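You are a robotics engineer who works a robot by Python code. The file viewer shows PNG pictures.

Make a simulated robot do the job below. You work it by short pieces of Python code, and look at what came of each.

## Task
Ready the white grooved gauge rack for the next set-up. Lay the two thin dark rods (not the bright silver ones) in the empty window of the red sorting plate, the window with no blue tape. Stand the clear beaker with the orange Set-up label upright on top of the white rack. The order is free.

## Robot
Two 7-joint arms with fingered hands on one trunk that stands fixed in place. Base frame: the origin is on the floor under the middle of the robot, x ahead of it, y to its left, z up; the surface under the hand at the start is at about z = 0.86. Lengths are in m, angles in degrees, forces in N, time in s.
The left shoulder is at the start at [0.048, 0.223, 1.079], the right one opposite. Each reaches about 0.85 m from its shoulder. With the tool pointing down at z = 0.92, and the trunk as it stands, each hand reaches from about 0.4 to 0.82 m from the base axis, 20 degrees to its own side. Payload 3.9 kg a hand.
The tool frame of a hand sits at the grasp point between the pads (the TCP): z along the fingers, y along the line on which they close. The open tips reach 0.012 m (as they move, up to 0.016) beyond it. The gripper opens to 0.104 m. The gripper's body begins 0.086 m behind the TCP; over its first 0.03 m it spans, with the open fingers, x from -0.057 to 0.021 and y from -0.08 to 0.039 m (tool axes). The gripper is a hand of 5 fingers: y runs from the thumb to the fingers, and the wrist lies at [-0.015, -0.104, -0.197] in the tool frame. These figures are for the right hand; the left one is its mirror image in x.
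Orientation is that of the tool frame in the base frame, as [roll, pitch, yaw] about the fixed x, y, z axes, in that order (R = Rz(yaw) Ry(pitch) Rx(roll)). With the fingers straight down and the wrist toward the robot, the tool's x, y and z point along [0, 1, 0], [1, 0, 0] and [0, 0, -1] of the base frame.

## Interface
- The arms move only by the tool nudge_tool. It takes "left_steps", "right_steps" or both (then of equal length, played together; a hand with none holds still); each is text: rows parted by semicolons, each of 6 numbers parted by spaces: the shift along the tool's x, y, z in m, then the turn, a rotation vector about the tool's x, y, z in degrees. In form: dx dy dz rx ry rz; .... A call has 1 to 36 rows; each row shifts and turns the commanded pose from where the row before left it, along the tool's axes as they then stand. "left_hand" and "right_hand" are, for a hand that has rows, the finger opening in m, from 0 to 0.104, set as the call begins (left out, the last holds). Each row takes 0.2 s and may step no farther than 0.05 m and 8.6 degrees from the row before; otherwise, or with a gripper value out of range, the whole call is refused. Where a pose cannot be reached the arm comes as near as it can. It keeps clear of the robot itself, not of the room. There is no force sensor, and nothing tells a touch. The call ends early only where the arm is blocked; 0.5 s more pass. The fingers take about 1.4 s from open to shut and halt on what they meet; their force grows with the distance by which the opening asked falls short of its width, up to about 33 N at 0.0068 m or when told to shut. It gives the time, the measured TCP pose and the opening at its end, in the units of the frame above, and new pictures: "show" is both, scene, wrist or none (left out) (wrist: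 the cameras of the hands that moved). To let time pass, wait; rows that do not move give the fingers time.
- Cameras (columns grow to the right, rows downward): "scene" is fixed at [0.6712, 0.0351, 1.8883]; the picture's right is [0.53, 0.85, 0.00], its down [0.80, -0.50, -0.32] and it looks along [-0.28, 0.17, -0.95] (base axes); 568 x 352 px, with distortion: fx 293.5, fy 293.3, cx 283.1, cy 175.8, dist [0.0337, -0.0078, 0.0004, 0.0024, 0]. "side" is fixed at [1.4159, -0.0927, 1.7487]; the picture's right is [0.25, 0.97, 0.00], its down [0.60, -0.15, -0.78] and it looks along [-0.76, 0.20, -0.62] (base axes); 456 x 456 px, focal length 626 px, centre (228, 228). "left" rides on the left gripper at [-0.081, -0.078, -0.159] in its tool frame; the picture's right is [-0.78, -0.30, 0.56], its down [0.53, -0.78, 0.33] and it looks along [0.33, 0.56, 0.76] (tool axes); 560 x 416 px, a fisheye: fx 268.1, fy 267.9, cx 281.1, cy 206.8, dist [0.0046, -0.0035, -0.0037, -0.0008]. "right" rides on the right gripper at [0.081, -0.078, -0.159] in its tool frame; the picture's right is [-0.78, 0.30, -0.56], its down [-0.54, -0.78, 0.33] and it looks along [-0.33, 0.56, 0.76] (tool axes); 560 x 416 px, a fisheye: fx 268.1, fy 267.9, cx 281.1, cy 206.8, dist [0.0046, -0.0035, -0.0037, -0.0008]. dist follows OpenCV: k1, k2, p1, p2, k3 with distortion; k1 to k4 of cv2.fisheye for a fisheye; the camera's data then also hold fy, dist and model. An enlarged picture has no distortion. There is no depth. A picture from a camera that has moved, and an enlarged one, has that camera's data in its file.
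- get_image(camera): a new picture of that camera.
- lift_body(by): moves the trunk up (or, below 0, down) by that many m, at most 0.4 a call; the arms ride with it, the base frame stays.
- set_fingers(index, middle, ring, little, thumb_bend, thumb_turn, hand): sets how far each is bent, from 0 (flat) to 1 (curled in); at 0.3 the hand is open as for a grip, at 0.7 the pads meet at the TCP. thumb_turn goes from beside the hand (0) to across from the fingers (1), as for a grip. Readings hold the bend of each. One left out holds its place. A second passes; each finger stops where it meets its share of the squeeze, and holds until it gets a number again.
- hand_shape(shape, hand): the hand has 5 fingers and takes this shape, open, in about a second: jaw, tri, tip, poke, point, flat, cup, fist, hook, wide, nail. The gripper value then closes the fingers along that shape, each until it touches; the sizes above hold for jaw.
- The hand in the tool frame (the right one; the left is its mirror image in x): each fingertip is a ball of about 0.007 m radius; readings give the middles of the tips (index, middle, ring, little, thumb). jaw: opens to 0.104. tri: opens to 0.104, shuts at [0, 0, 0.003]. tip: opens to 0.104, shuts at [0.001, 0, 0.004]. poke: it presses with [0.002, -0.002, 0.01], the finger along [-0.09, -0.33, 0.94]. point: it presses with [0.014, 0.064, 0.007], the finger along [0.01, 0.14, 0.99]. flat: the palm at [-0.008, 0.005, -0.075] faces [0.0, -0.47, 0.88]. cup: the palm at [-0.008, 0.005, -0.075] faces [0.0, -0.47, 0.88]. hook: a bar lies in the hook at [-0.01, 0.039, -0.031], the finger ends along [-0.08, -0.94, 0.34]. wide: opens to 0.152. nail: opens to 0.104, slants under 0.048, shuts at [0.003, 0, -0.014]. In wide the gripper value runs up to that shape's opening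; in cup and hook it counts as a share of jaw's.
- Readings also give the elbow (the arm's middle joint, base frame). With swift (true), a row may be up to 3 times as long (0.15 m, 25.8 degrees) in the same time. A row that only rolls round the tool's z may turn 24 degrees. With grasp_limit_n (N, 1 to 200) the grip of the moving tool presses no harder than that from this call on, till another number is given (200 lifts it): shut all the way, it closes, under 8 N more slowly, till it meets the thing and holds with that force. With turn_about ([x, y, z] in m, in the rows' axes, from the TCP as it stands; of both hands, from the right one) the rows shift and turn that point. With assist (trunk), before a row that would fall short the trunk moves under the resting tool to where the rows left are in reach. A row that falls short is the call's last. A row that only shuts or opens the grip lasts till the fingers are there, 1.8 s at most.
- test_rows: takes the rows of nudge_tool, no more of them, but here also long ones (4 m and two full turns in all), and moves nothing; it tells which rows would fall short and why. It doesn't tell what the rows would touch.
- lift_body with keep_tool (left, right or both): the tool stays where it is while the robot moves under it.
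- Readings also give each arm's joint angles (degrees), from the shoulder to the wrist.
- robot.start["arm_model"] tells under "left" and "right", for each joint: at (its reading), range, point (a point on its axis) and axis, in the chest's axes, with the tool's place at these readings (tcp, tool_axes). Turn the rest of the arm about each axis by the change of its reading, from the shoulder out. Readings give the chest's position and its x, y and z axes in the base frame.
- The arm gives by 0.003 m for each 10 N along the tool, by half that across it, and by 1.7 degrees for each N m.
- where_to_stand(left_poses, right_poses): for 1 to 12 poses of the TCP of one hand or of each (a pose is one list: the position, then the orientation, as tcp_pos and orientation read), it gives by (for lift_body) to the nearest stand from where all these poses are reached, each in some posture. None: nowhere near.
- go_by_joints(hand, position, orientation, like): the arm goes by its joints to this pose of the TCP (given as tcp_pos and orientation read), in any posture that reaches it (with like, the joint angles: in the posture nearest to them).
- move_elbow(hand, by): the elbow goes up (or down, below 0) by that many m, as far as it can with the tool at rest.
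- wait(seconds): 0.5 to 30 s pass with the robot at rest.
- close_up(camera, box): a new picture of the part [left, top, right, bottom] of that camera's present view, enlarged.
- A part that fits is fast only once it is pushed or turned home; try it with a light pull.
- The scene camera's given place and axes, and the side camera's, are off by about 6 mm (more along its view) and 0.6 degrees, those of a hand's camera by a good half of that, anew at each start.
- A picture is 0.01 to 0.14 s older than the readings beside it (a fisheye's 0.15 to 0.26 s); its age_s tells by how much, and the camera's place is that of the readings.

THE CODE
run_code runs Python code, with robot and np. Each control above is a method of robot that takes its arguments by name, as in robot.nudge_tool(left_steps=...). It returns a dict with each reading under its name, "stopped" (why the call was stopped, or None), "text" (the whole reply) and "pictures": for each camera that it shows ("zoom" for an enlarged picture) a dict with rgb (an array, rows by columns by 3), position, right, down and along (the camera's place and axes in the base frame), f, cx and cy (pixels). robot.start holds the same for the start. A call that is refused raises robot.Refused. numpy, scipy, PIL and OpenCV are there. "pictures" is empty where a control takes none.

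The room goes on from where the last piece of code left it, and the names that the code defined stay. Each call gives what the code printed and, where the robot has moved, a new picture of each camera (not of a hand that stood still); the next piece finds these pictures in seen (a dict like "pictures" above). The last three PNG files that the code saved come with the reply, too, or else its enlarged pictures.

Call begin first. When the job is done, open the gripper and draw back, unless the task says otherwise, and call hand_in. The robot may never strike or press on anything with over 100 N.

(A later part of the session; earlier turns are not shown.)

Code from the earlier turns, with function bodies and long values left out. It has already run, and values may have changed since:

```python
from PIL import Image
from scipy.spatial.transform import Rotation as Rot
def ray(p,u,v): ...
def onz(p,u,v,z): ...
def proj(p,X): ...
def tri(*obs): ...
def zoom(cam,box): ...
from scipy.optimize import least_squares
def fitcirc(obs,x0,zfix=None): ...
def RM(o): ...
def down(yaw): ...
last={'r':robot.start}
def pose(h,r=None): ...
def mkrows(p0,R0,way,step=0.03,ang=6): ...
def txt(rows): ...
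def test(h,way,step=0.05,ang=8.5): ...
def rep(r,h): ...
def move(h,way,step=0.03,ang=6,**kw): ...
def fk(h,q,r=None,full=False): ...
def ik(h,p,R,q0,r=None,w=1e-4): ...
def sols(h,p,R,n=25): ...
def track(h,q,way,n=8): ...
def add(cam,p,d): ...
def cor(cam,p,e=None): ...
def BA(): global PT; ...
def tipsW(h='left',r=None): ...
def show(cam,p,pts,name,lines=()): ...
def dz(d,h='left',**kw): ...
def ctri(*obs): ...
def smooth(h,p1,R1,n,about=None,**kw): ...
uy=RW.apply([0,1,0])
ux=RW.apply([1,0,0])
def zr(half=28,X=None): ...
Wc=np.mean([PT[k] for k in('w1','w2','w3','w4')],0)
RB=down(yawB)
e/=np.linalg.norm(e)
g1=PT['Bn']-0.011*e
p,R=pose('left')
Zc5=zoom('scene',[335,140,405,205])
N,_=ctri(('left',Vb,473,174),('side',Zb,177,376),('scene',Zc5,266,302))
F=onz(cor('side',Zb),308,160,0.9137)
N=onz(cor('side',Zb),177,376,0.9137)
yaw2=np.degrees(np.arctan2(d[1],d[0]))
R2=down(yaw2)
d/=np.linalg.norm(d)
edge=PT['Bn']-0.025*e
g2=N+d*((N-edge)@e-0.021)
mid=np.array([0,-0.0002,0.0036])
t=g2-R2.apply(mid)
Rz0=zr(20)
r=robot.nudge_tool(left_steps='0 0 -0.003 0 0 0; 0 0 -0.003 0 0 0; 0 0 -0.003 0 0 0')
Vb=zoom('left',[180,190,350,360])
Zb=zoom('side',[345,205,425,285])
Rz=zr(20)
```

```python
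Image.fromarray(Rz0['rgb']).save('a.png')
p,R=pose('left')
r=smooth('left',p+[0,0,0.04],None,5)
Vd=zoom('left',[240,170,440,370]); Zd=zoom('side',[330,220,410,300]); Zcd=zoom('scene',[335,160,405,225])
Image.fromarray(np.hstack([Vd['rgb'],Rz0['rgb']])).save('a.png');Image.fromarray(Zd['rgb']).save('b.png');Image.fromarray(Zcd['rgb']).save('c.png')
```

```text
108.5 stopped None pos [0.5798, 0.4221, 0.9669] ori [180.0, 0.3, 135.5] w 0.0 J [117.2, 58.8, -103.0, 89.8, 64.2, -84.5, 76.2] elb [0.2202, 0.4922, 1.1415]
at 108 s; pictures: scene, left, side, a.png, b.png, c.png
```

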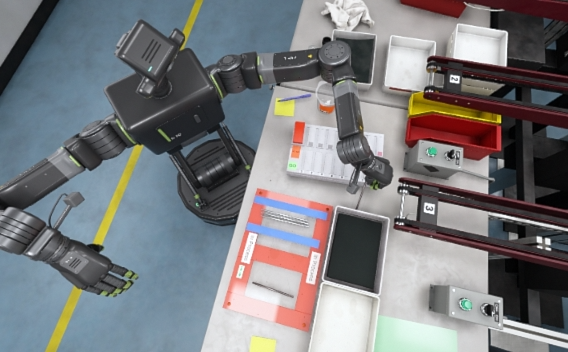

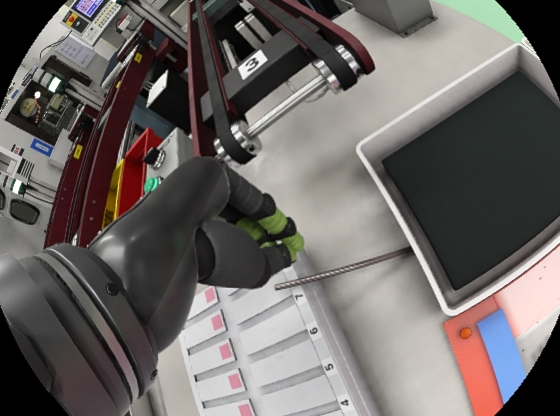

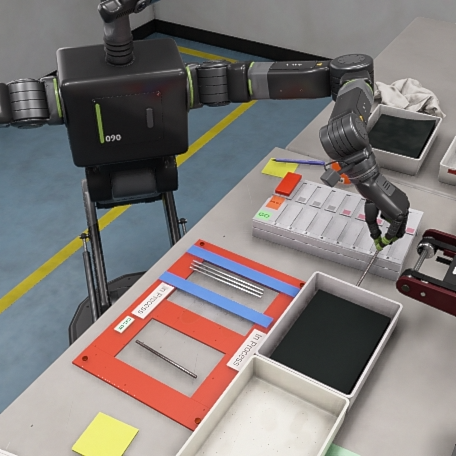

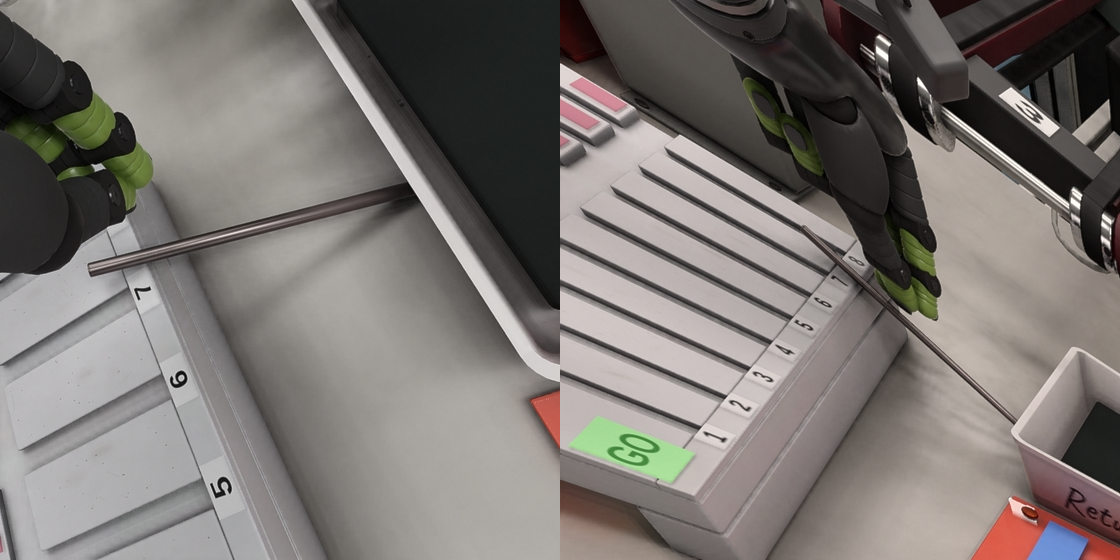

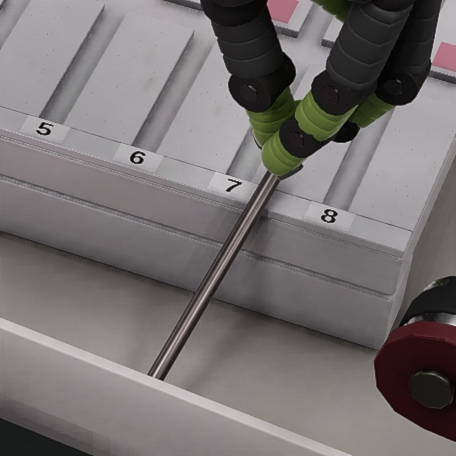

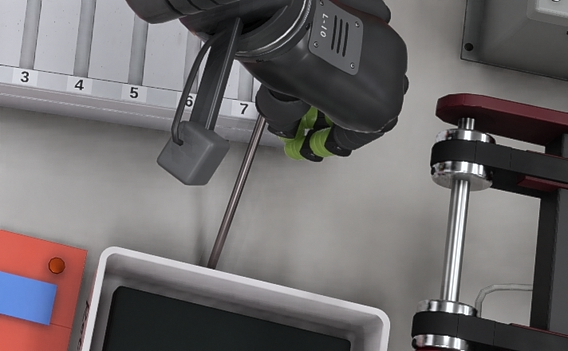

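```python
Rzd=zr(20,X=[[0.58,0.40,0.90]])
top,_=ctri(('left',Vd,90,270),('right',Rz,249,231)); print(top,_)
def fitline(obs,p0,d0):
    def res(x):
        P=p0+x[:3]; d=d0+np.array([x[3],x[4],x[5]]); d/=np.linalg.norm(d); out=[]
        for c,p,pts in obs:
            for uv in pts:
                o,v=ray(cor(c,p),*uv); n=np.cross(d,v); n/=np.linalg.norm(n); out.append((P-o)@n)
        return np.r_[out,0.3*x[:3],1e-4*x[3:]]
    s=least_squares(res,np.zeros(6)); d=d0+s.x[3:]; print(s.fun[:-6]); return p0+s.x[:3],d/np.linalg.norm(d)
P,dd=fitline([('left',Vd,[(90,270),(410,190)]),('right',Rz,[(249,231),(453,421)]),('side',Zd,[(272,178),(155,376)]),('scene',Zcd,[(261,118),(211,267)])],top,np.array([0.55,-0.7,-0.4]))
print(P,dd,'low end',P+0.138*dd,'mid',P+0.069*dd,'heading',np.degrees(np.arctan2(-dd[1],-dd[0])),'slope',np.degrees(np.arcsin(dd[2])))
for uv in [(108,247),(385,312)]: print('rim',onz(cor('scene',Zcd),*uv,0.916))
```

```text
[0.5456 0.4512 0.9184] [0.0005, 0.0005]
[-0.0018 -0.0011  0.0005  0.0009  0.0011  0.0011  0.0003 -0.0003]
[0.5444 0.4489 0.9207] [ 0.5714 -0.7045 -0.421 ] low end [0.6233 0.3516 0.8626] mid [0.5838 0.4003 0.8916] heading 129.0474822863991 slope -24.896708428578933
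rim [0.5742 0.2993 0.916 ]
rim [0.6978 0.4191 0.916 ]
at 108 s; pictures: 258_zoom.png
```

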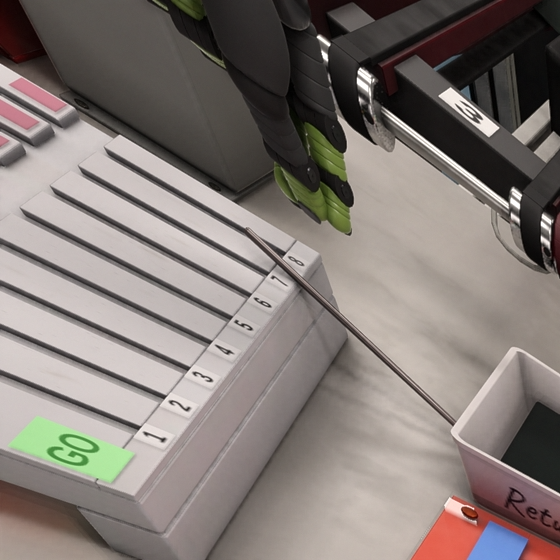

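```python
M=P+0.069*dd
R3=down(129.0)*Rot.from_euler('y',24.9,degrees=True); print(R3.apply([1,0,0]))
for X in [(0.6162,0.493,0.989),(0.7311,0.3919,0.981),(0.6468,0.4636,0.996),(0.636,0.359,0.916)]: print(R3.inv().apply(np.array(X)-M))
r=robot.nudge_tool(left_steps='0 0 0 0 0 0',left_hand=0.02,grasp_limit_n=4); r=robot.wait(seconds=0.8); last['r']=r; print(r['left_width'],r['left_fingertips'])
t=M-R3.apply([0,0,0.001])
r=smooth('left',t+R3.apply([0,0,-0.04])+[0,0,0.02],R3,10)
r=smooth('left',t+R3.apply([0,0,-0.025]),R3,6)
r=robot.wait(seconds=0.5); last['r']=r; print(R3.inv().apply(tipsW()[[0,1,4]]-M))
Ve=zoom('left',[220,170,380,330]); Ze=zoom('side',[330,215,410,295]); Re=zr(20)
```

```text
[-0.5708  0.7049  0.421 ]
[ 0.0879  0.0835 -0.0665]
[-0.0523  0.1092 -0.1228]
[ 0.0527  0.0888 -0.0906]
[-0.0486  0.0146 -0.0494]
0.0205 [[-0.0091, 0.0162, 0.0043], [0.0087, 0.0169, 0.0035], [0.0251, -0.0073, -0.0548], [0.0357, -0.0081, -0.0615], [0.0, -0.0185, 0.0036]]
113.3 stopped None pos [0.5941, 0.3872, 0.9496] ori [-179.8, -24.7, 128.7] w 0.0205 J [116.9, 41.3, -110.1, 79.1, 63.1, -95.4, 64.6] elb [0.2932, 0.4254, 1.1525]
115.5 stopped None pos [0.59, 0.3918, 0.9142] ori [179.8, -24.9, 129.4] w 0.0205 J [113.2, 42.2, -111.2, 80.7, 60.8, -93.2, 68.2] elb [0.2948, 0.4276, 1.1413]
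[[-0.009   0.0159 -0.0206]
 [ 0.0088  0.0165 -0.0214]
 [-0.0001 -0.0189 -0.0212]]
at 116 s; pictures: scene, left, side, 266_zoom.png, 267_zoom.png, 269_zoom.png
```

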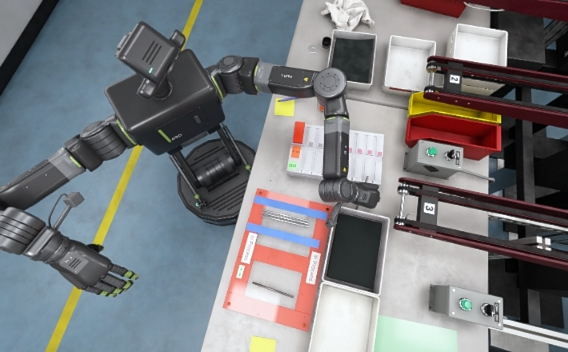

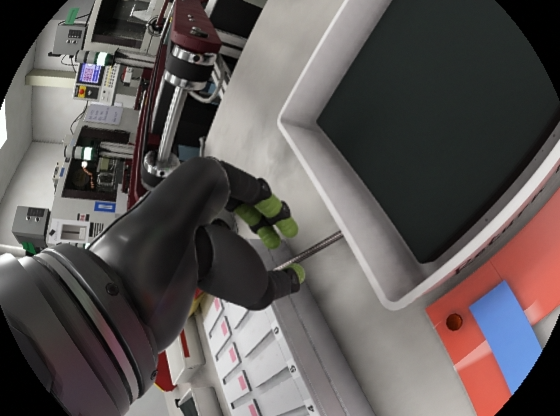

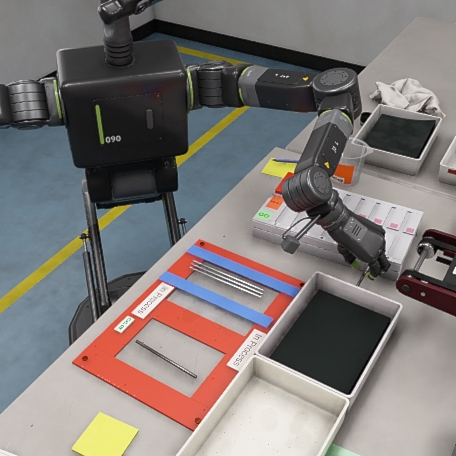

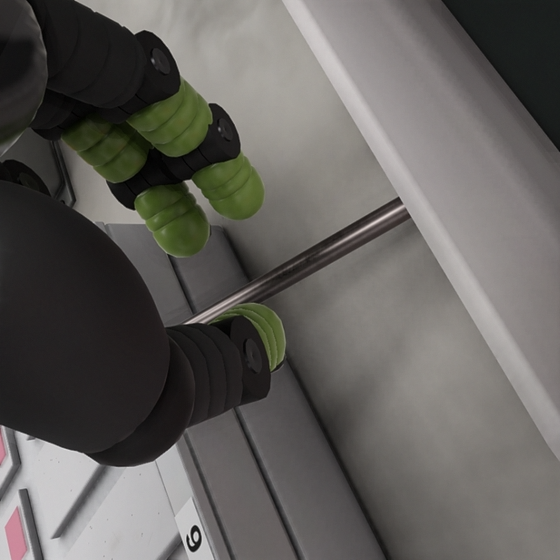

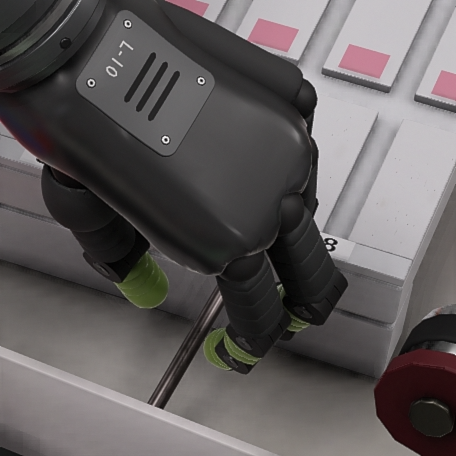

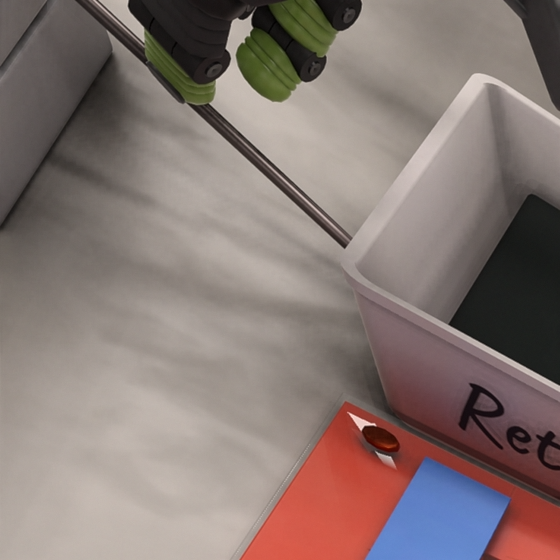

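```python
P2_,dd2=fitline([('left',Vd,[(90,270),(410,190)]),('left',Ve,[(405,210),(200,320)]),('side',Zd,[(272,178),(155,376)]),('side',Ze,[(217,298),(156,404)])],P,dd)
M2=P2_+0.069*dd2; print(R3.inv().apply(M2-M),R3.inv().apply(dd2))
t=M2-R3.apply([0,-0.0005,0.001])
r=smooth('left',t,R3,6)
r=robot.wait(seconds=0.5); last['r']=r; print(R3.inv().apply(tipsW()[[0,1,4]]-M2))
Ve=zoom('left',[230,190,350,310]); Ze=zoom('side',[330,215,410,295]); Re=zr(20,X=[M2+[0,0,0.01]])
```

```text
[-0.0005 -0.0007  0.0009 -0.0005  0.0003  0.0001  0.0005 -0.0001]
[-0.      0.     -0.0034] [-1.     -0.0044  0.0053]
117.5 stopped None pos [0.5859, 0.3994, 0.8988] ori [179.7, -25.0, 128.8] w 0.0205 J [111.6, 43.9, -111.6, 82.2, 59.4, -91.7, 68.9] elb [0.2916, 0.4377, 1.1298]
[[-0.0078  0.0174  0.0002]
 [ 0.01    0.0181 -0.0006]
 [ 0.0013 -0.0173 -0.0003]]
at 118 s; pictures: scene, left, side, 274_zoom.png, 275_zoom.png, 277_zoom.png
```

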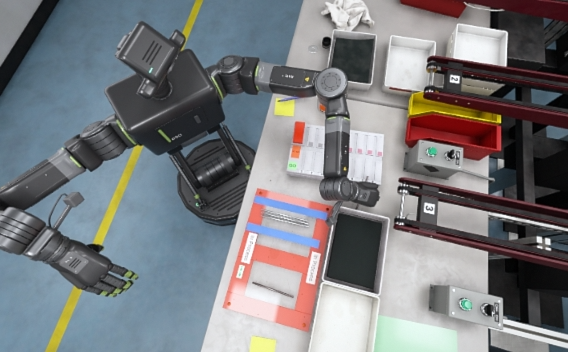

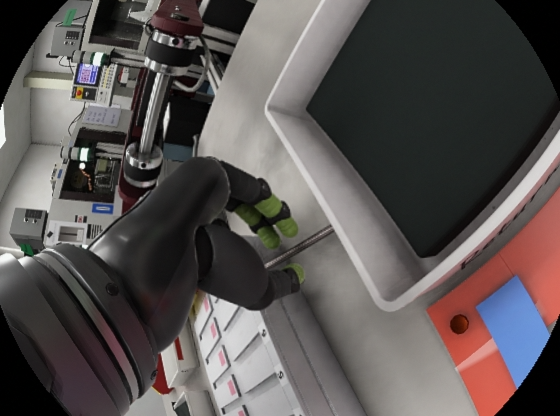

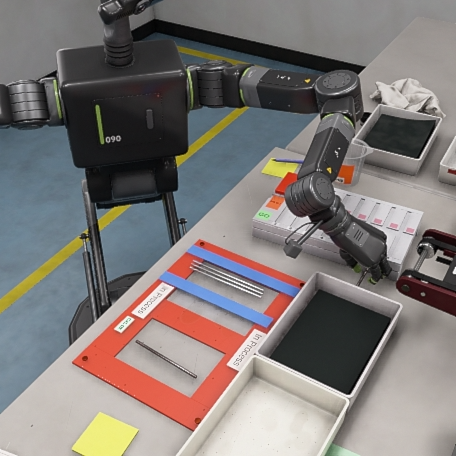

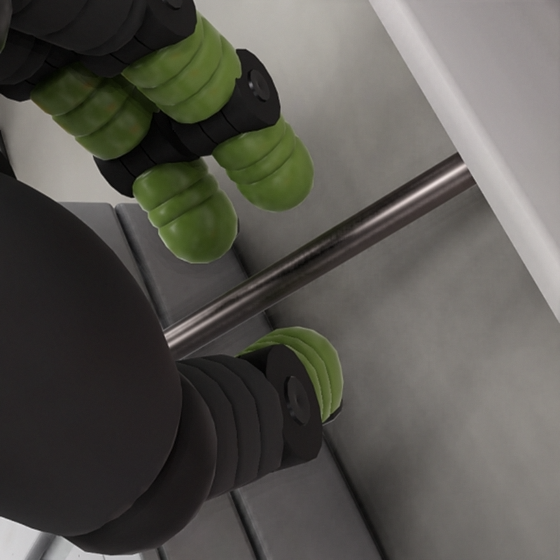

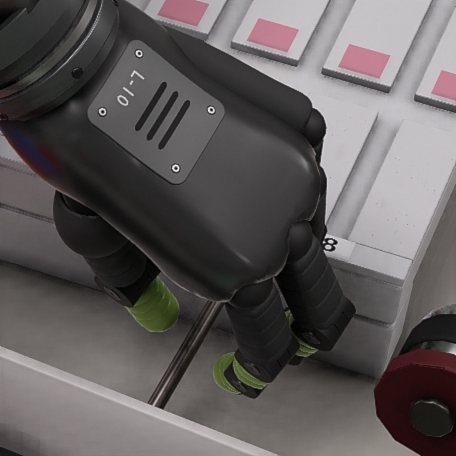

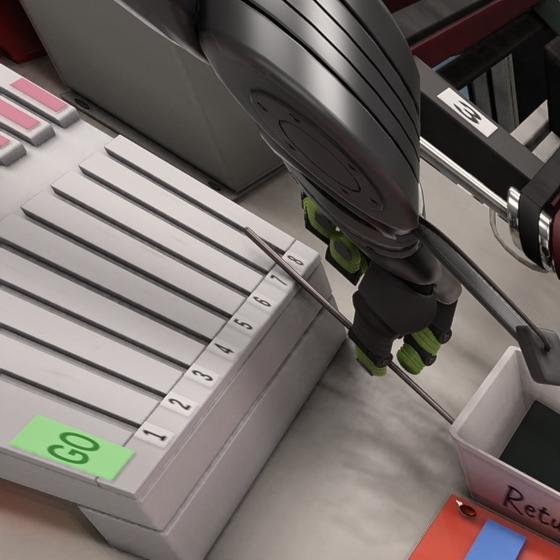

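```python
def rodtool(obs):
    p,R=pose('left'); Pq,dq=fitline(obs,M2,dd2); a=R.inv().apply(Pq-p); b=R.inv().apply(dq); a=a-b*a[0]/b[0]; print('rod in tool',a,b); return a,b
rodtool([('left',Ve,[(465,170),(170,343)]),('side',Ze,[(215,305),(156,404)])])
p,R=pose('left')
for n,a,b in [('index',(275,173),(234,373)),('thumb',(297,375),(157,308))]:
    X,_=ctri(('left',Ve,*a),('side',Ze,*b)); print(n,_,R.inv().apply(X-p))
print(t,p,last['r']['left_fingertips'])
print('rack edge in tool',[R.inv().apply(np.r_[edge[:2]+s*RB.apply([0,1,0])[:2],0.911]-p) for s in(-0.03,0,0.03)])
```

```text
[ 0.  0. -0. -0.]
rod in tool [ 0.     -0.0011  0.0043] [-0.9999 -0.0058  0.0136]
index [0.0001, 0.0001] [-0.0095  0.0169  0.0046]
thumb [0.0007, 0.0007] [-0.0006 -0.0179  0.0029]
[0.5854 0.3991 0.8956] [0.586  0.3995 0.8989] [[-0.0091, 0.0162, 0.0043], [0.0087, 0.0169, 0.0035], [0.0251, -0.0073, -0.0548], [0.0357, -0.0081, -0.0615], [0.0, -0.0185, 0.0036]]
rack edge in tool [array([ 0.039 , -0.0226,  0.0047]), array([0.0443, 0.0068, 0.0074]), array([0.0496, 0.0362, 0.01  ])]
at 118 s; pictures: none, as the robot has not moved
```

```python
r=robot.nudge_tool(left_steps='0 -0.0004 0.00175 0 0 0; 0 -0.0004 0.00175 0 0 0; 0 0 0 0 0 0'); r=robot.wait(seconds=0.5); last['r']=r; rep(r,'left')
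print(R3.inv().apply(tipsW()[[0,1,4]]-M2))
Ve=zoom('left',[230,190,350,310]); Ze=zoom('side',[330,215,410,295])
```

```text
119.2 stopped None pos [0.5839, 0.4002, 0.8942] ori [179.7, -25.0, 128.8] w 0.0205 J [111.3, 44.1, -111.7, 82.6, 59.2, -91.6, 69.3] elb [0.2897, 0.4399, 1.1329]
[[-0.0081  0.0162  0.0053]
 [ 0.0097  0.0169  0.0044]
 [ 0.0011 -0.0185  0.0048]]
at 119 s; pictures: scene, left, side, 281_zoom.png, 282_zoom.png
```

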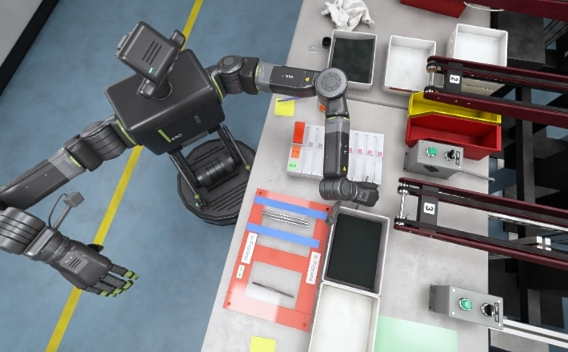

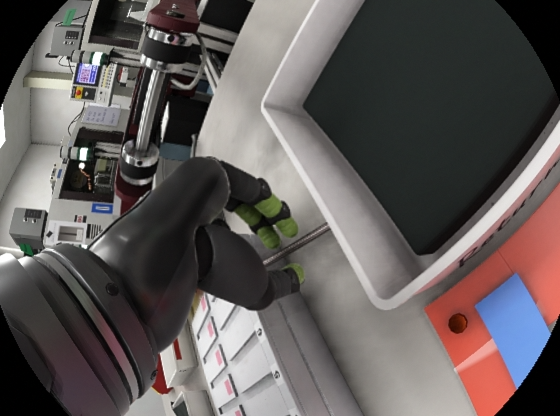

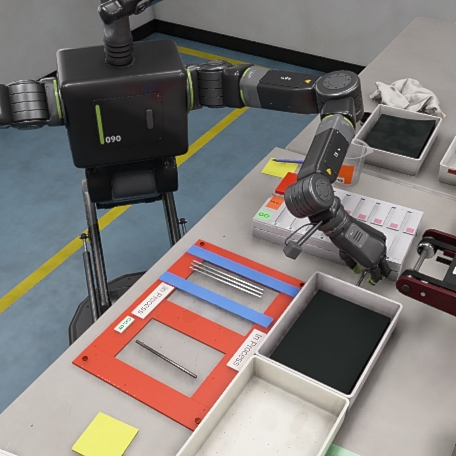

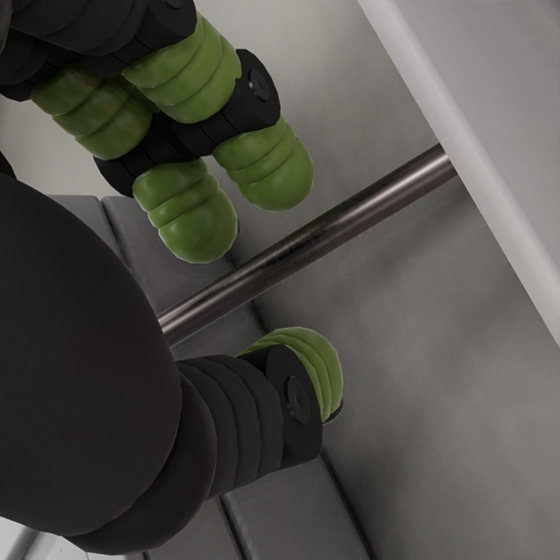

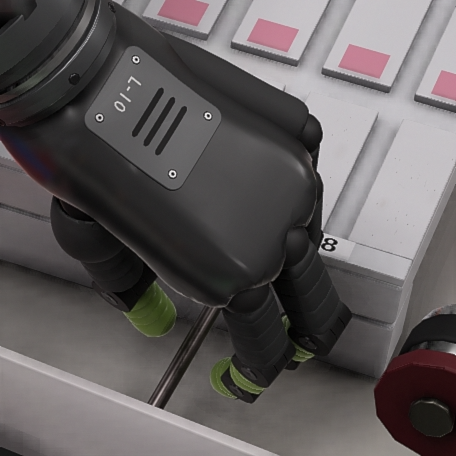

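```python
rodtool([('left',Ve,[(450,160),(163,332)]),('side',Ze,[(212,310),(156,404)])])
r=robot.nudge_tool(left_steps='0 0 -0.0015 0 0 0; 0 0 0 0 0 0'); r=robot.wait(seconds=0.5); last['r']=r; rep(r,'left')
print(R3.inv().apply(tipsW()[[0,1,4]]-M2))
r=robot.nudge_tool(left_steps='0 0 0 0 0 0',left_hand=0.0,grasp_limit_n=4); r=robot.wait(seconds=1.0); last['r']=r; rep(r,'left'); print(r['left_fingertips'])
Ve=zoom('left',[230,190,350,310]); Ze=zoom('side',[330,215,410,295]); Re=zr(20,X=[M2+[0,0,0.01]])
```

```text
[ 0.      0.0001 -0.0001 -0.    ]
rod in tool [ 0.     -0.0001 -0.0002] [-1.     -0.0017  0.0082]
120.3 stopped None pos [0.5859, 0.3985, 0.8943] ori [179.7, -25.0, 128.8] w 0.0205 J [111.4, 44.0, -111.6, 82.5, 59.2, -91.7, 69.3] elb [0.2901, 0.438, 1.1305]
[[-0.0104  0.0167  0.0041]
 [ 0.0074  0.0174  0.0033]
 [-0.0012 -0.018   0.0036]]
122.6 stopped None pos [0.5858, 0.3986, 0.8941] ori [179.7, -25.0, 128.9] w 0.0022 J [111.4, 44.0, -111.6, 82.5, 59.2, -91.7, 69.3] elb [0.2901, 0.438, 1.1305]
[[-0.0092, 0.007, 0.004], [0.0093, 0.0054, 0.0044], [0.025, -0.0061, -0.0614], [0.0363, -0.0058, -0.0679], [0.0004, -0.0111, 0.003]]
at 123 s; pictures: scene, left, side, 288_zoom.png, 289_zoom.png, 291_zoom.png
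```

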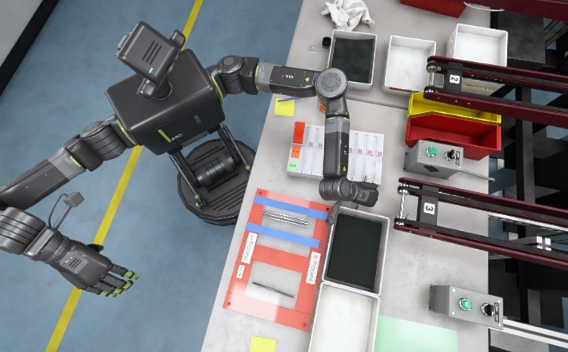

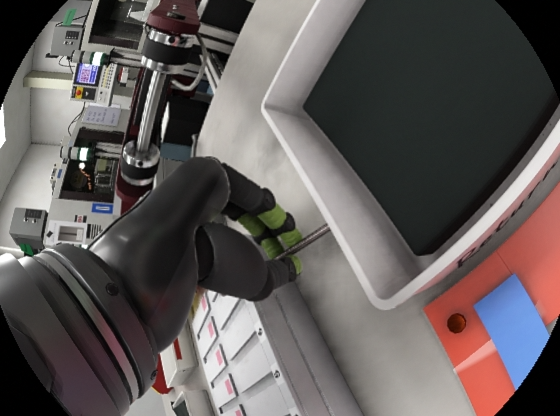

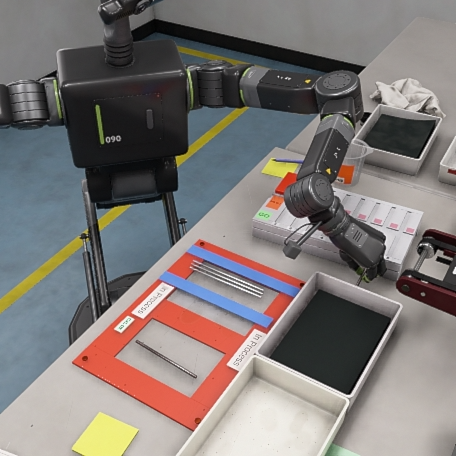

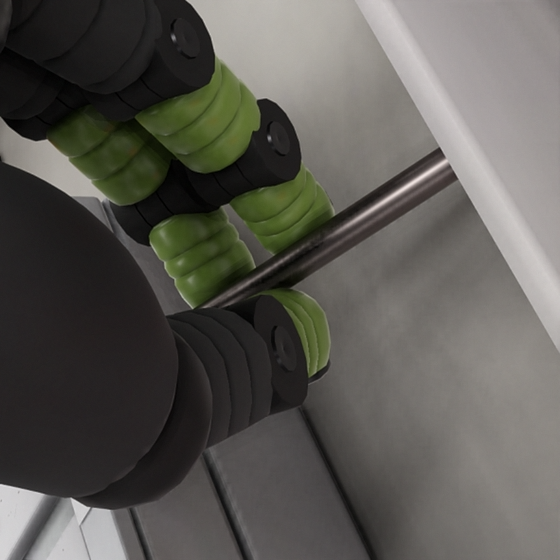

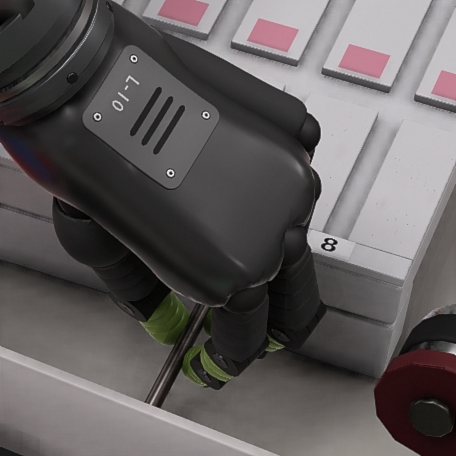

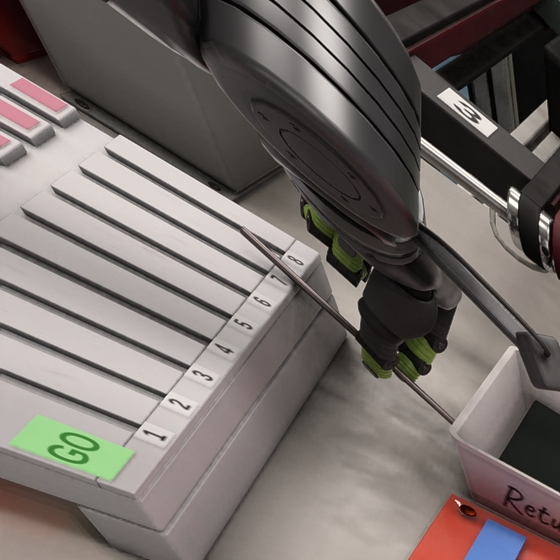

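```python
r=robot.nudge_tool(left_steps=txt([np.array([0.003,0,-0.0015,0,0,0])]*5)); last['r']=r; rep(r,'left'); print(r['left_fingertips'])
Ra=zr(20,X=[M2+[0,0,0.01]]); Va=zoom('left',[230,170,390,330])
r=robot.wait(seconds=6); last['r']=r; rep(r,'left'); print(r['left_fingertips'])
Rb=zr(20,X=[M2+[0,0,0.01]]); Vb=zoom('left',[230,170,390,330])
Image.fromarray(np.hstack([Ra['rgb'],Rb['rgb']])).save('a.png');Image.fromarray(np.hstack([Va['rgb'],Vb['rgb']])).save('b.png')
```

```text
123.9 stopped None pos [0.5779, 0.4078, 0.9081] ori [179.7, -25.0, 128.8] w 0.0022 J [112.9, 45.8, -111.1, 84.0, 59.3, -92.8, 68.0] elb [0.2838, 0.4445, 1.1363]
[[-0.0098, 0.0066, 0.0036], [0.0093, 0.0054, 0.0044], [0.025, -0.0061, -0.0614], [0.0363, -0.0058, -0.0679], [0.0004, -0.0111, 0.003]]
129.9 stopped None pos [0.5779, 0.4079, 0.9081] ori [179.7, -25.0, 128.8] w 0.0013 J [112.9, 45.8, -111.1, 84.0, 59.3, -92.8, 68.0] elb [0.2838, 0.4445, 1.1363]
[[-0.0089, 0.0072, 0.0033], [0.0097, 0.0051, 0.004], [0.0249, -0.0062, -0.0626], [0.0363, -0.0058, -0.0679], [0.0004, -0.0111, 0.003]]
at 130 s; pictures: scene, left, side, a.png, b.png
```

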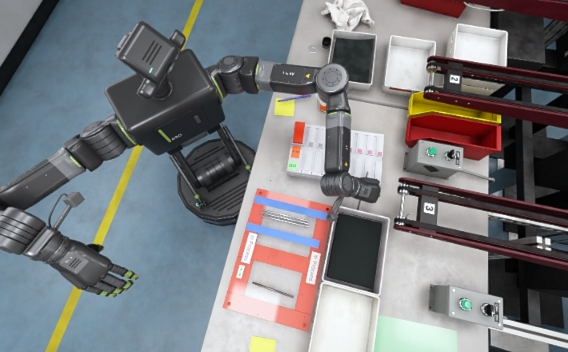

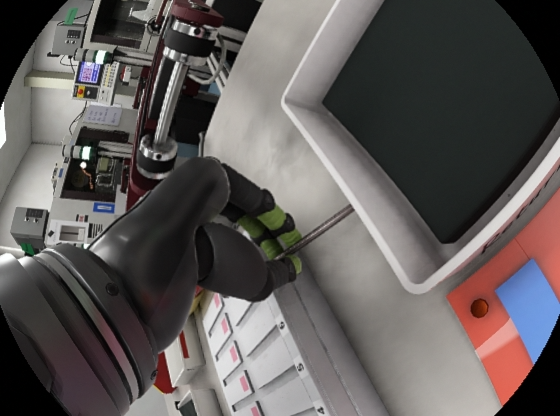

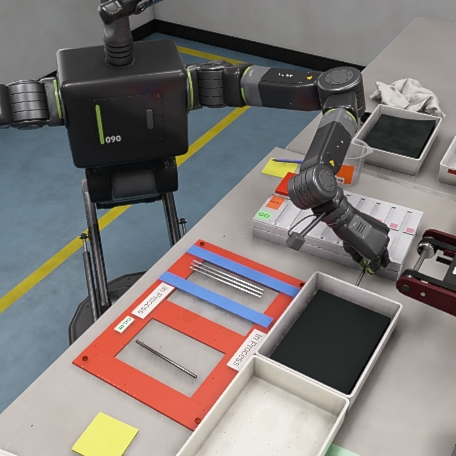

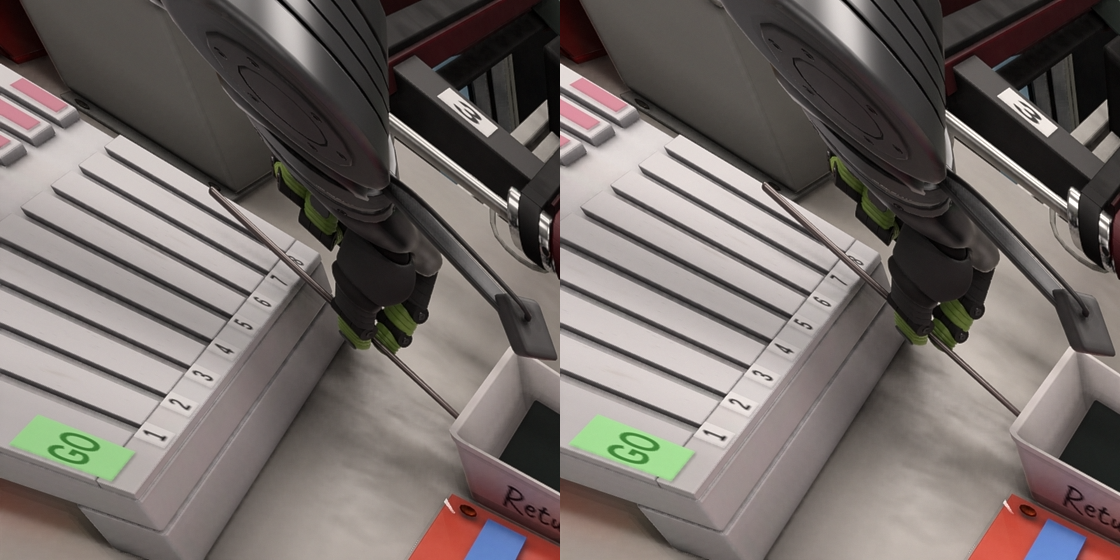

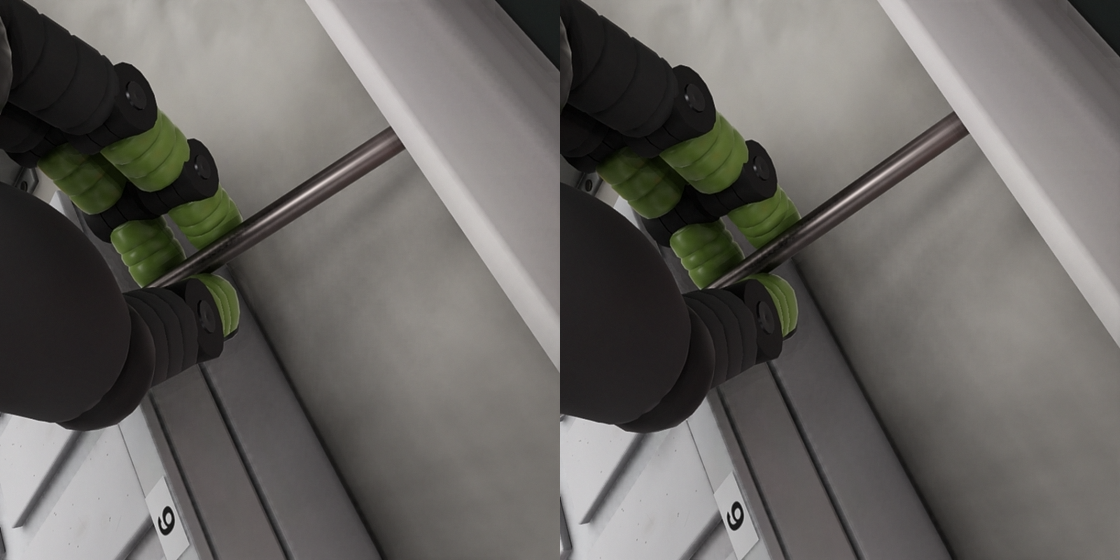

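```python
p,R=pose('left')
r=smooth('left',[p[0]-0.004,p[1]+0.003,0.945],down(127),10); print(r['left_fingertips'])
Va=zoom('left',[230,150,400,320]); Za=zoom('side',[330,200,410,280]); Ra=zr(20,X=[pose('left')[0]])
```

```text
132.6 stopped None pos [0.574, 0.412, 0.9451] ori [-179.5, 0.0, 127.3] w 0.0018 J [117.8, 61.4, -104.7, 93.8, 65.1, -79.3, 71.3] elb [0.2155, 0.4988, 1.1287]
[[-0.0089, 0.0072, 0.0033], [0.0097, 0.0051, 0.004], [0.0249, -0.0062, -0.0626], [0.0363, -0.0058, -0.0679], [-0.0003, -0.0096, 0.0027]]
at 133 s; pictures: scene, left, side, 304_zoom.png, 305_zoom.png, 307_zoom.png
```

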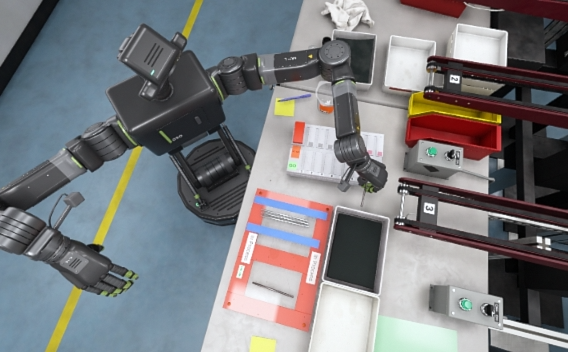

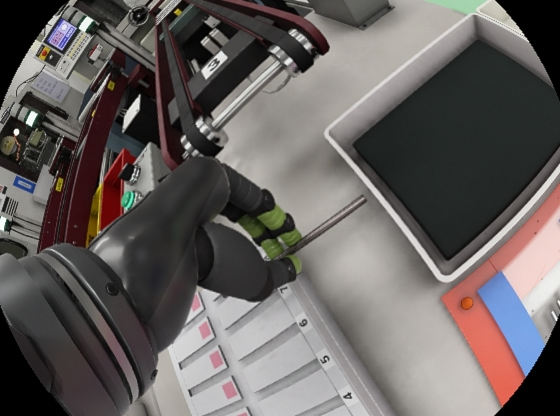

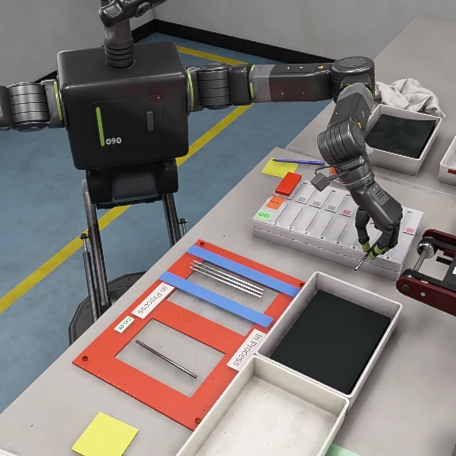

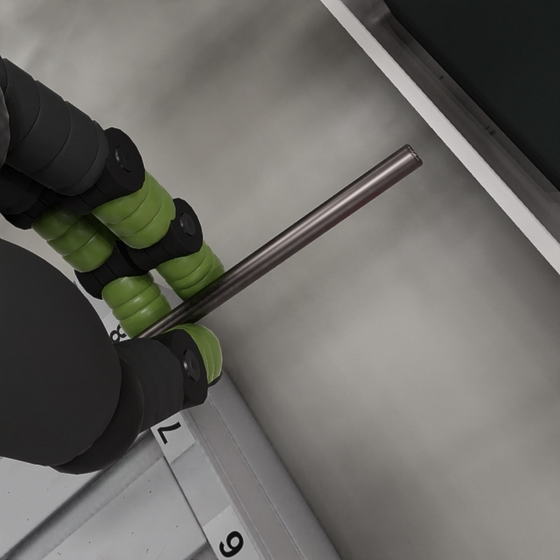

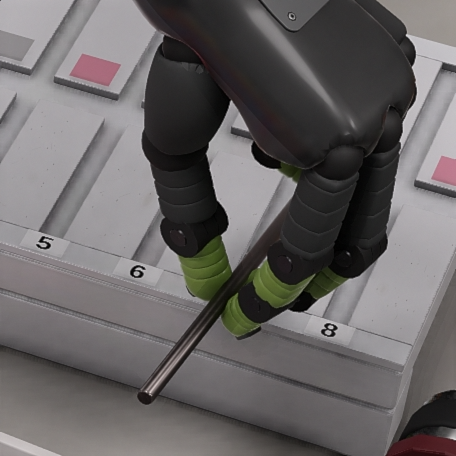

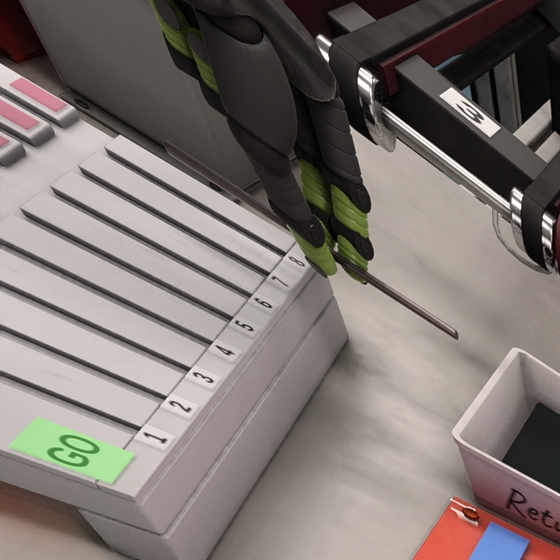

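```python
p,R=pose('left')
E,_=ctri(('left',Va,415,154),('side',Za,145,397)); print(_,R.inv().apply(E-p))
r=smooth('left',[0.615,0.19,0.945],down(85),20); print(r['left_fingertips'])
Vb=zoom('left',[230,150,400,320])
```

```text
[0.0002, 0.0002] [-0.0721  0.0033 -0.0002]
137.0 stopped None pos [0.6148, 0.1882, 0.9442] ori [179.8, 0.0, 84.9] w 0.0018 J [112.4, 42.3, -99.8, 92.1, 73.1, -63.9, 50.3] elb [0.2957, 0.4284, 1.1399]
[[-0.0089, 0.0072, 0.0033], [0.0097, 0.0051, 0.004], [0.0249, -0.0062, -0.0626], [0.0363, -0.0058, -0.0679], [-0.0003, -0.0096, 0.0027]]
at 137 s; pictures: scene, left, side, 311_zoom.png
```

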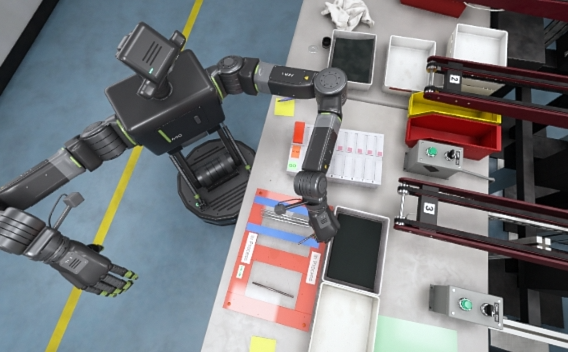

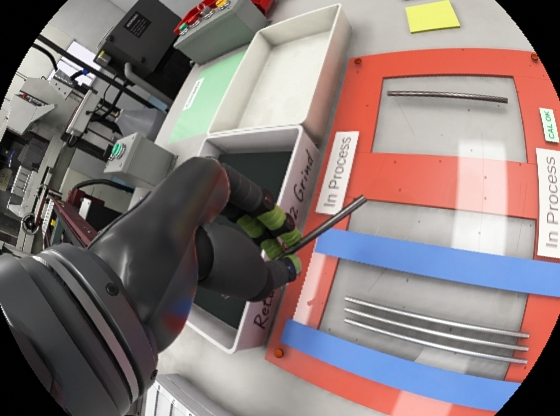

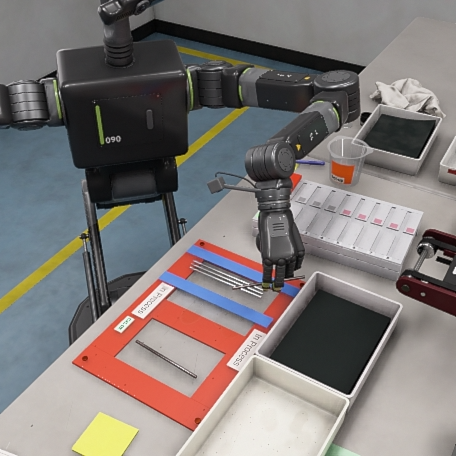

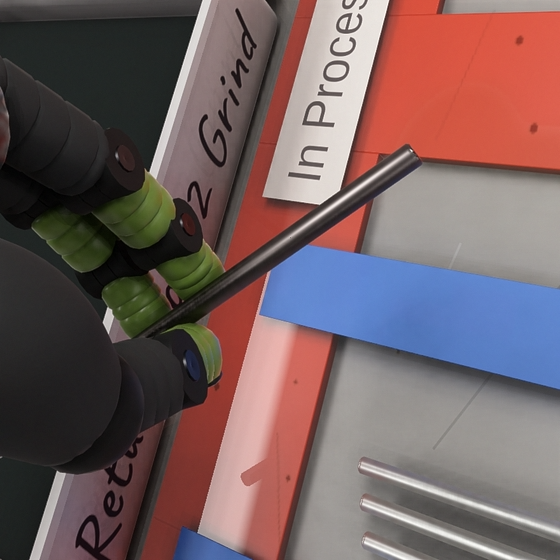

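```python
RP=down(40.3); grip=np.array([-0.003,-0.001,0.0])
g=Wc-0.016*uy; g[2]=0.935
r=smooth('left',g-RP.apply(grip),RP,20)
g[2]=0.892
r=smooth('left',g-RP.apply(grip),RP,7); print(r['left_fingertips'])
V10=zoom('left',[220,130,420,330]); R10=zr(45); Z10=zoom('side',[105,290,235,420])
```

```text
141.2 stopped None pos [0.6635, -0.0021, 0.9358] ori [-179.7, 0.0, 40.2] w 0.0018 J [102.2, 13.3, -86.9, 55.7, 96.3, -59.4, -8.3] elb [0.3701, 0.2789, 1.1037]
143.0 stopped None pos [0.6621, 0.0002, 0.8914] ori [179.9, -0.2, 40.3] w 0.0018 J [99.7, 14.7, -90.1, 58.5, 95.4, -54.1, -7.4] elb [0.3737, 0.2878, 1.0836]
[[-0.0089, 0.0072, 0.0033], [0.0097, 0.0051, 0.004], [0.0249, -0.0062, -0.0626], [0.0363, -0.0058, -0.0679], [-0.0003, -0.0096, 0.0027]]
at 143 s; pictures: scene, left, side, 317_zoom.png, 319_zoom.png, 320_zoom.png
```

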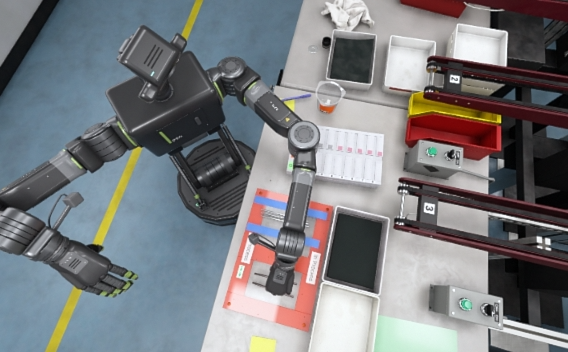

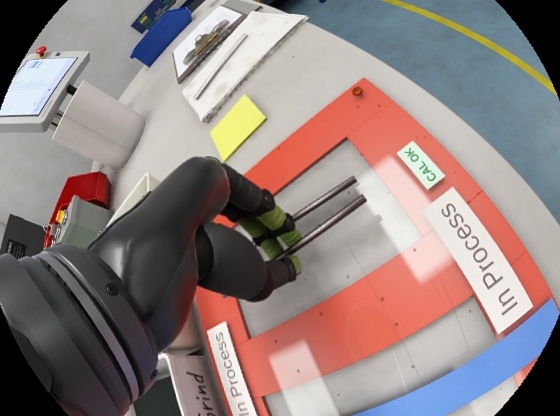

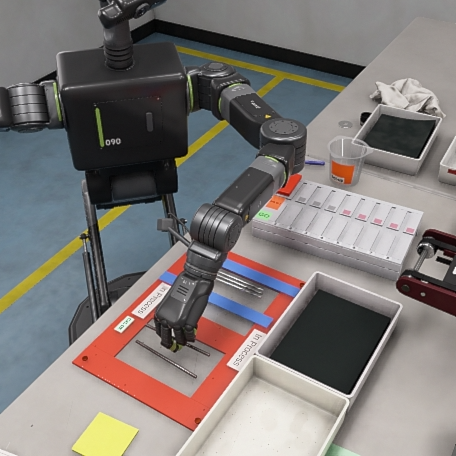

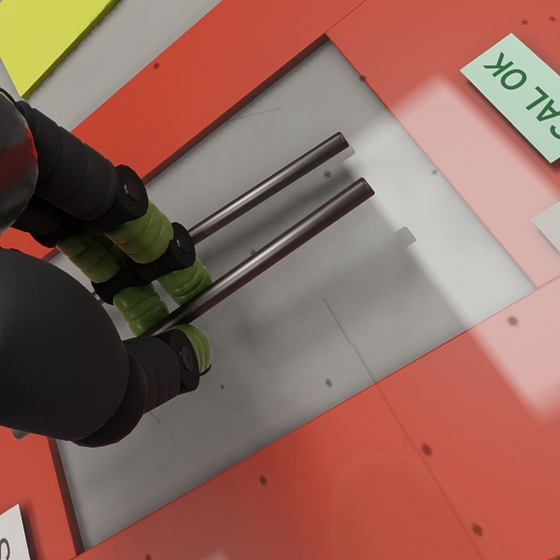

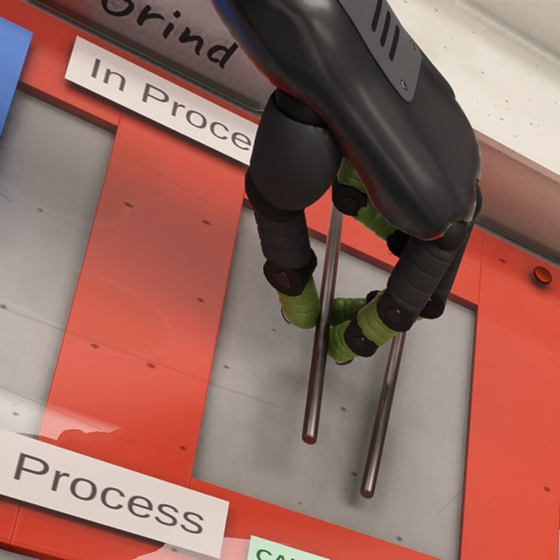

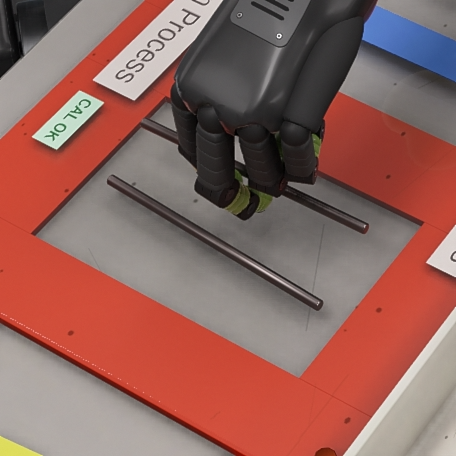

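```python
E,_=ctri(('left',V10,367,186),('right',R10,310,439),('side',Z10,143,122)); print(E,_,(E-Wc)@ux,(E-Wc)@uy)
F,_=ctri(('left',V10,15,434),('side',Z10,366,229)); print(F,_,(F-Wc)@ux,(F-Wc)@uy,np.linalg.norm(F-E))
p,R=pose('left')
RP2=RP*Rot.from_euler('y',4,degrees=True)
sh=-((E+F)/2-Wc)@ux*ux; print(sh)
r=smooth('left',p+sh+[0,0,-0.008],RP2,5)
for d in (-0.002,-0.002): r=dz(d); print(tipsW()[[0,1,4],2])
V10=zoom('left',[220,130,420,330]); R10=zr(35)
```

```text
[ 0.6108 -0.0463  0.8898] [0.001, 0.0008, 0.0007] -0.06650178130439022 -0.017434902226731237
[0.7099 0.0515 0.8912] [0.0008, 0.0008] 0.07277113273625653 -0.019969994418231125 0.13930315543442462
[-0.0023 -0.0022 -0.    ]
144.4 stopped None pos [0.6596, -0.0001, 0.8831] ori [-179.9, -3.6, 40.3] w 0.002 J [100.1, 15.1, -92.3, 62.1, 91.0, -52.3, -3.5] elb [0.3703, 0.2899, 1.0848]
None [0.6606, -0.0005, 0.881] [-179.9, -3.6, 40.3] 0.0025 [-0.0093, 0.0036, 0.0036] [0.0003, -0.0074, 0.0023] [0.71, 0.71, 1.0, 1.0, 0.68, 1.0]
[0.8768 0.8782 0.8787]
None [0.6607, -0.0009, 0.8807] [-179.9, -3.6, 40.3] 0.0022 [-0.0093, 0.0036, 0.0036] [0.0003, -0.0074, 0.0023] [0.71, 0.71, 1.0, 1.0, 0.68, 1.0]
[0.8765 0.8779 0.8784]
at 146 s; pictures: scene, left, side, 326_zoom.png, 328_zoom.png
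```

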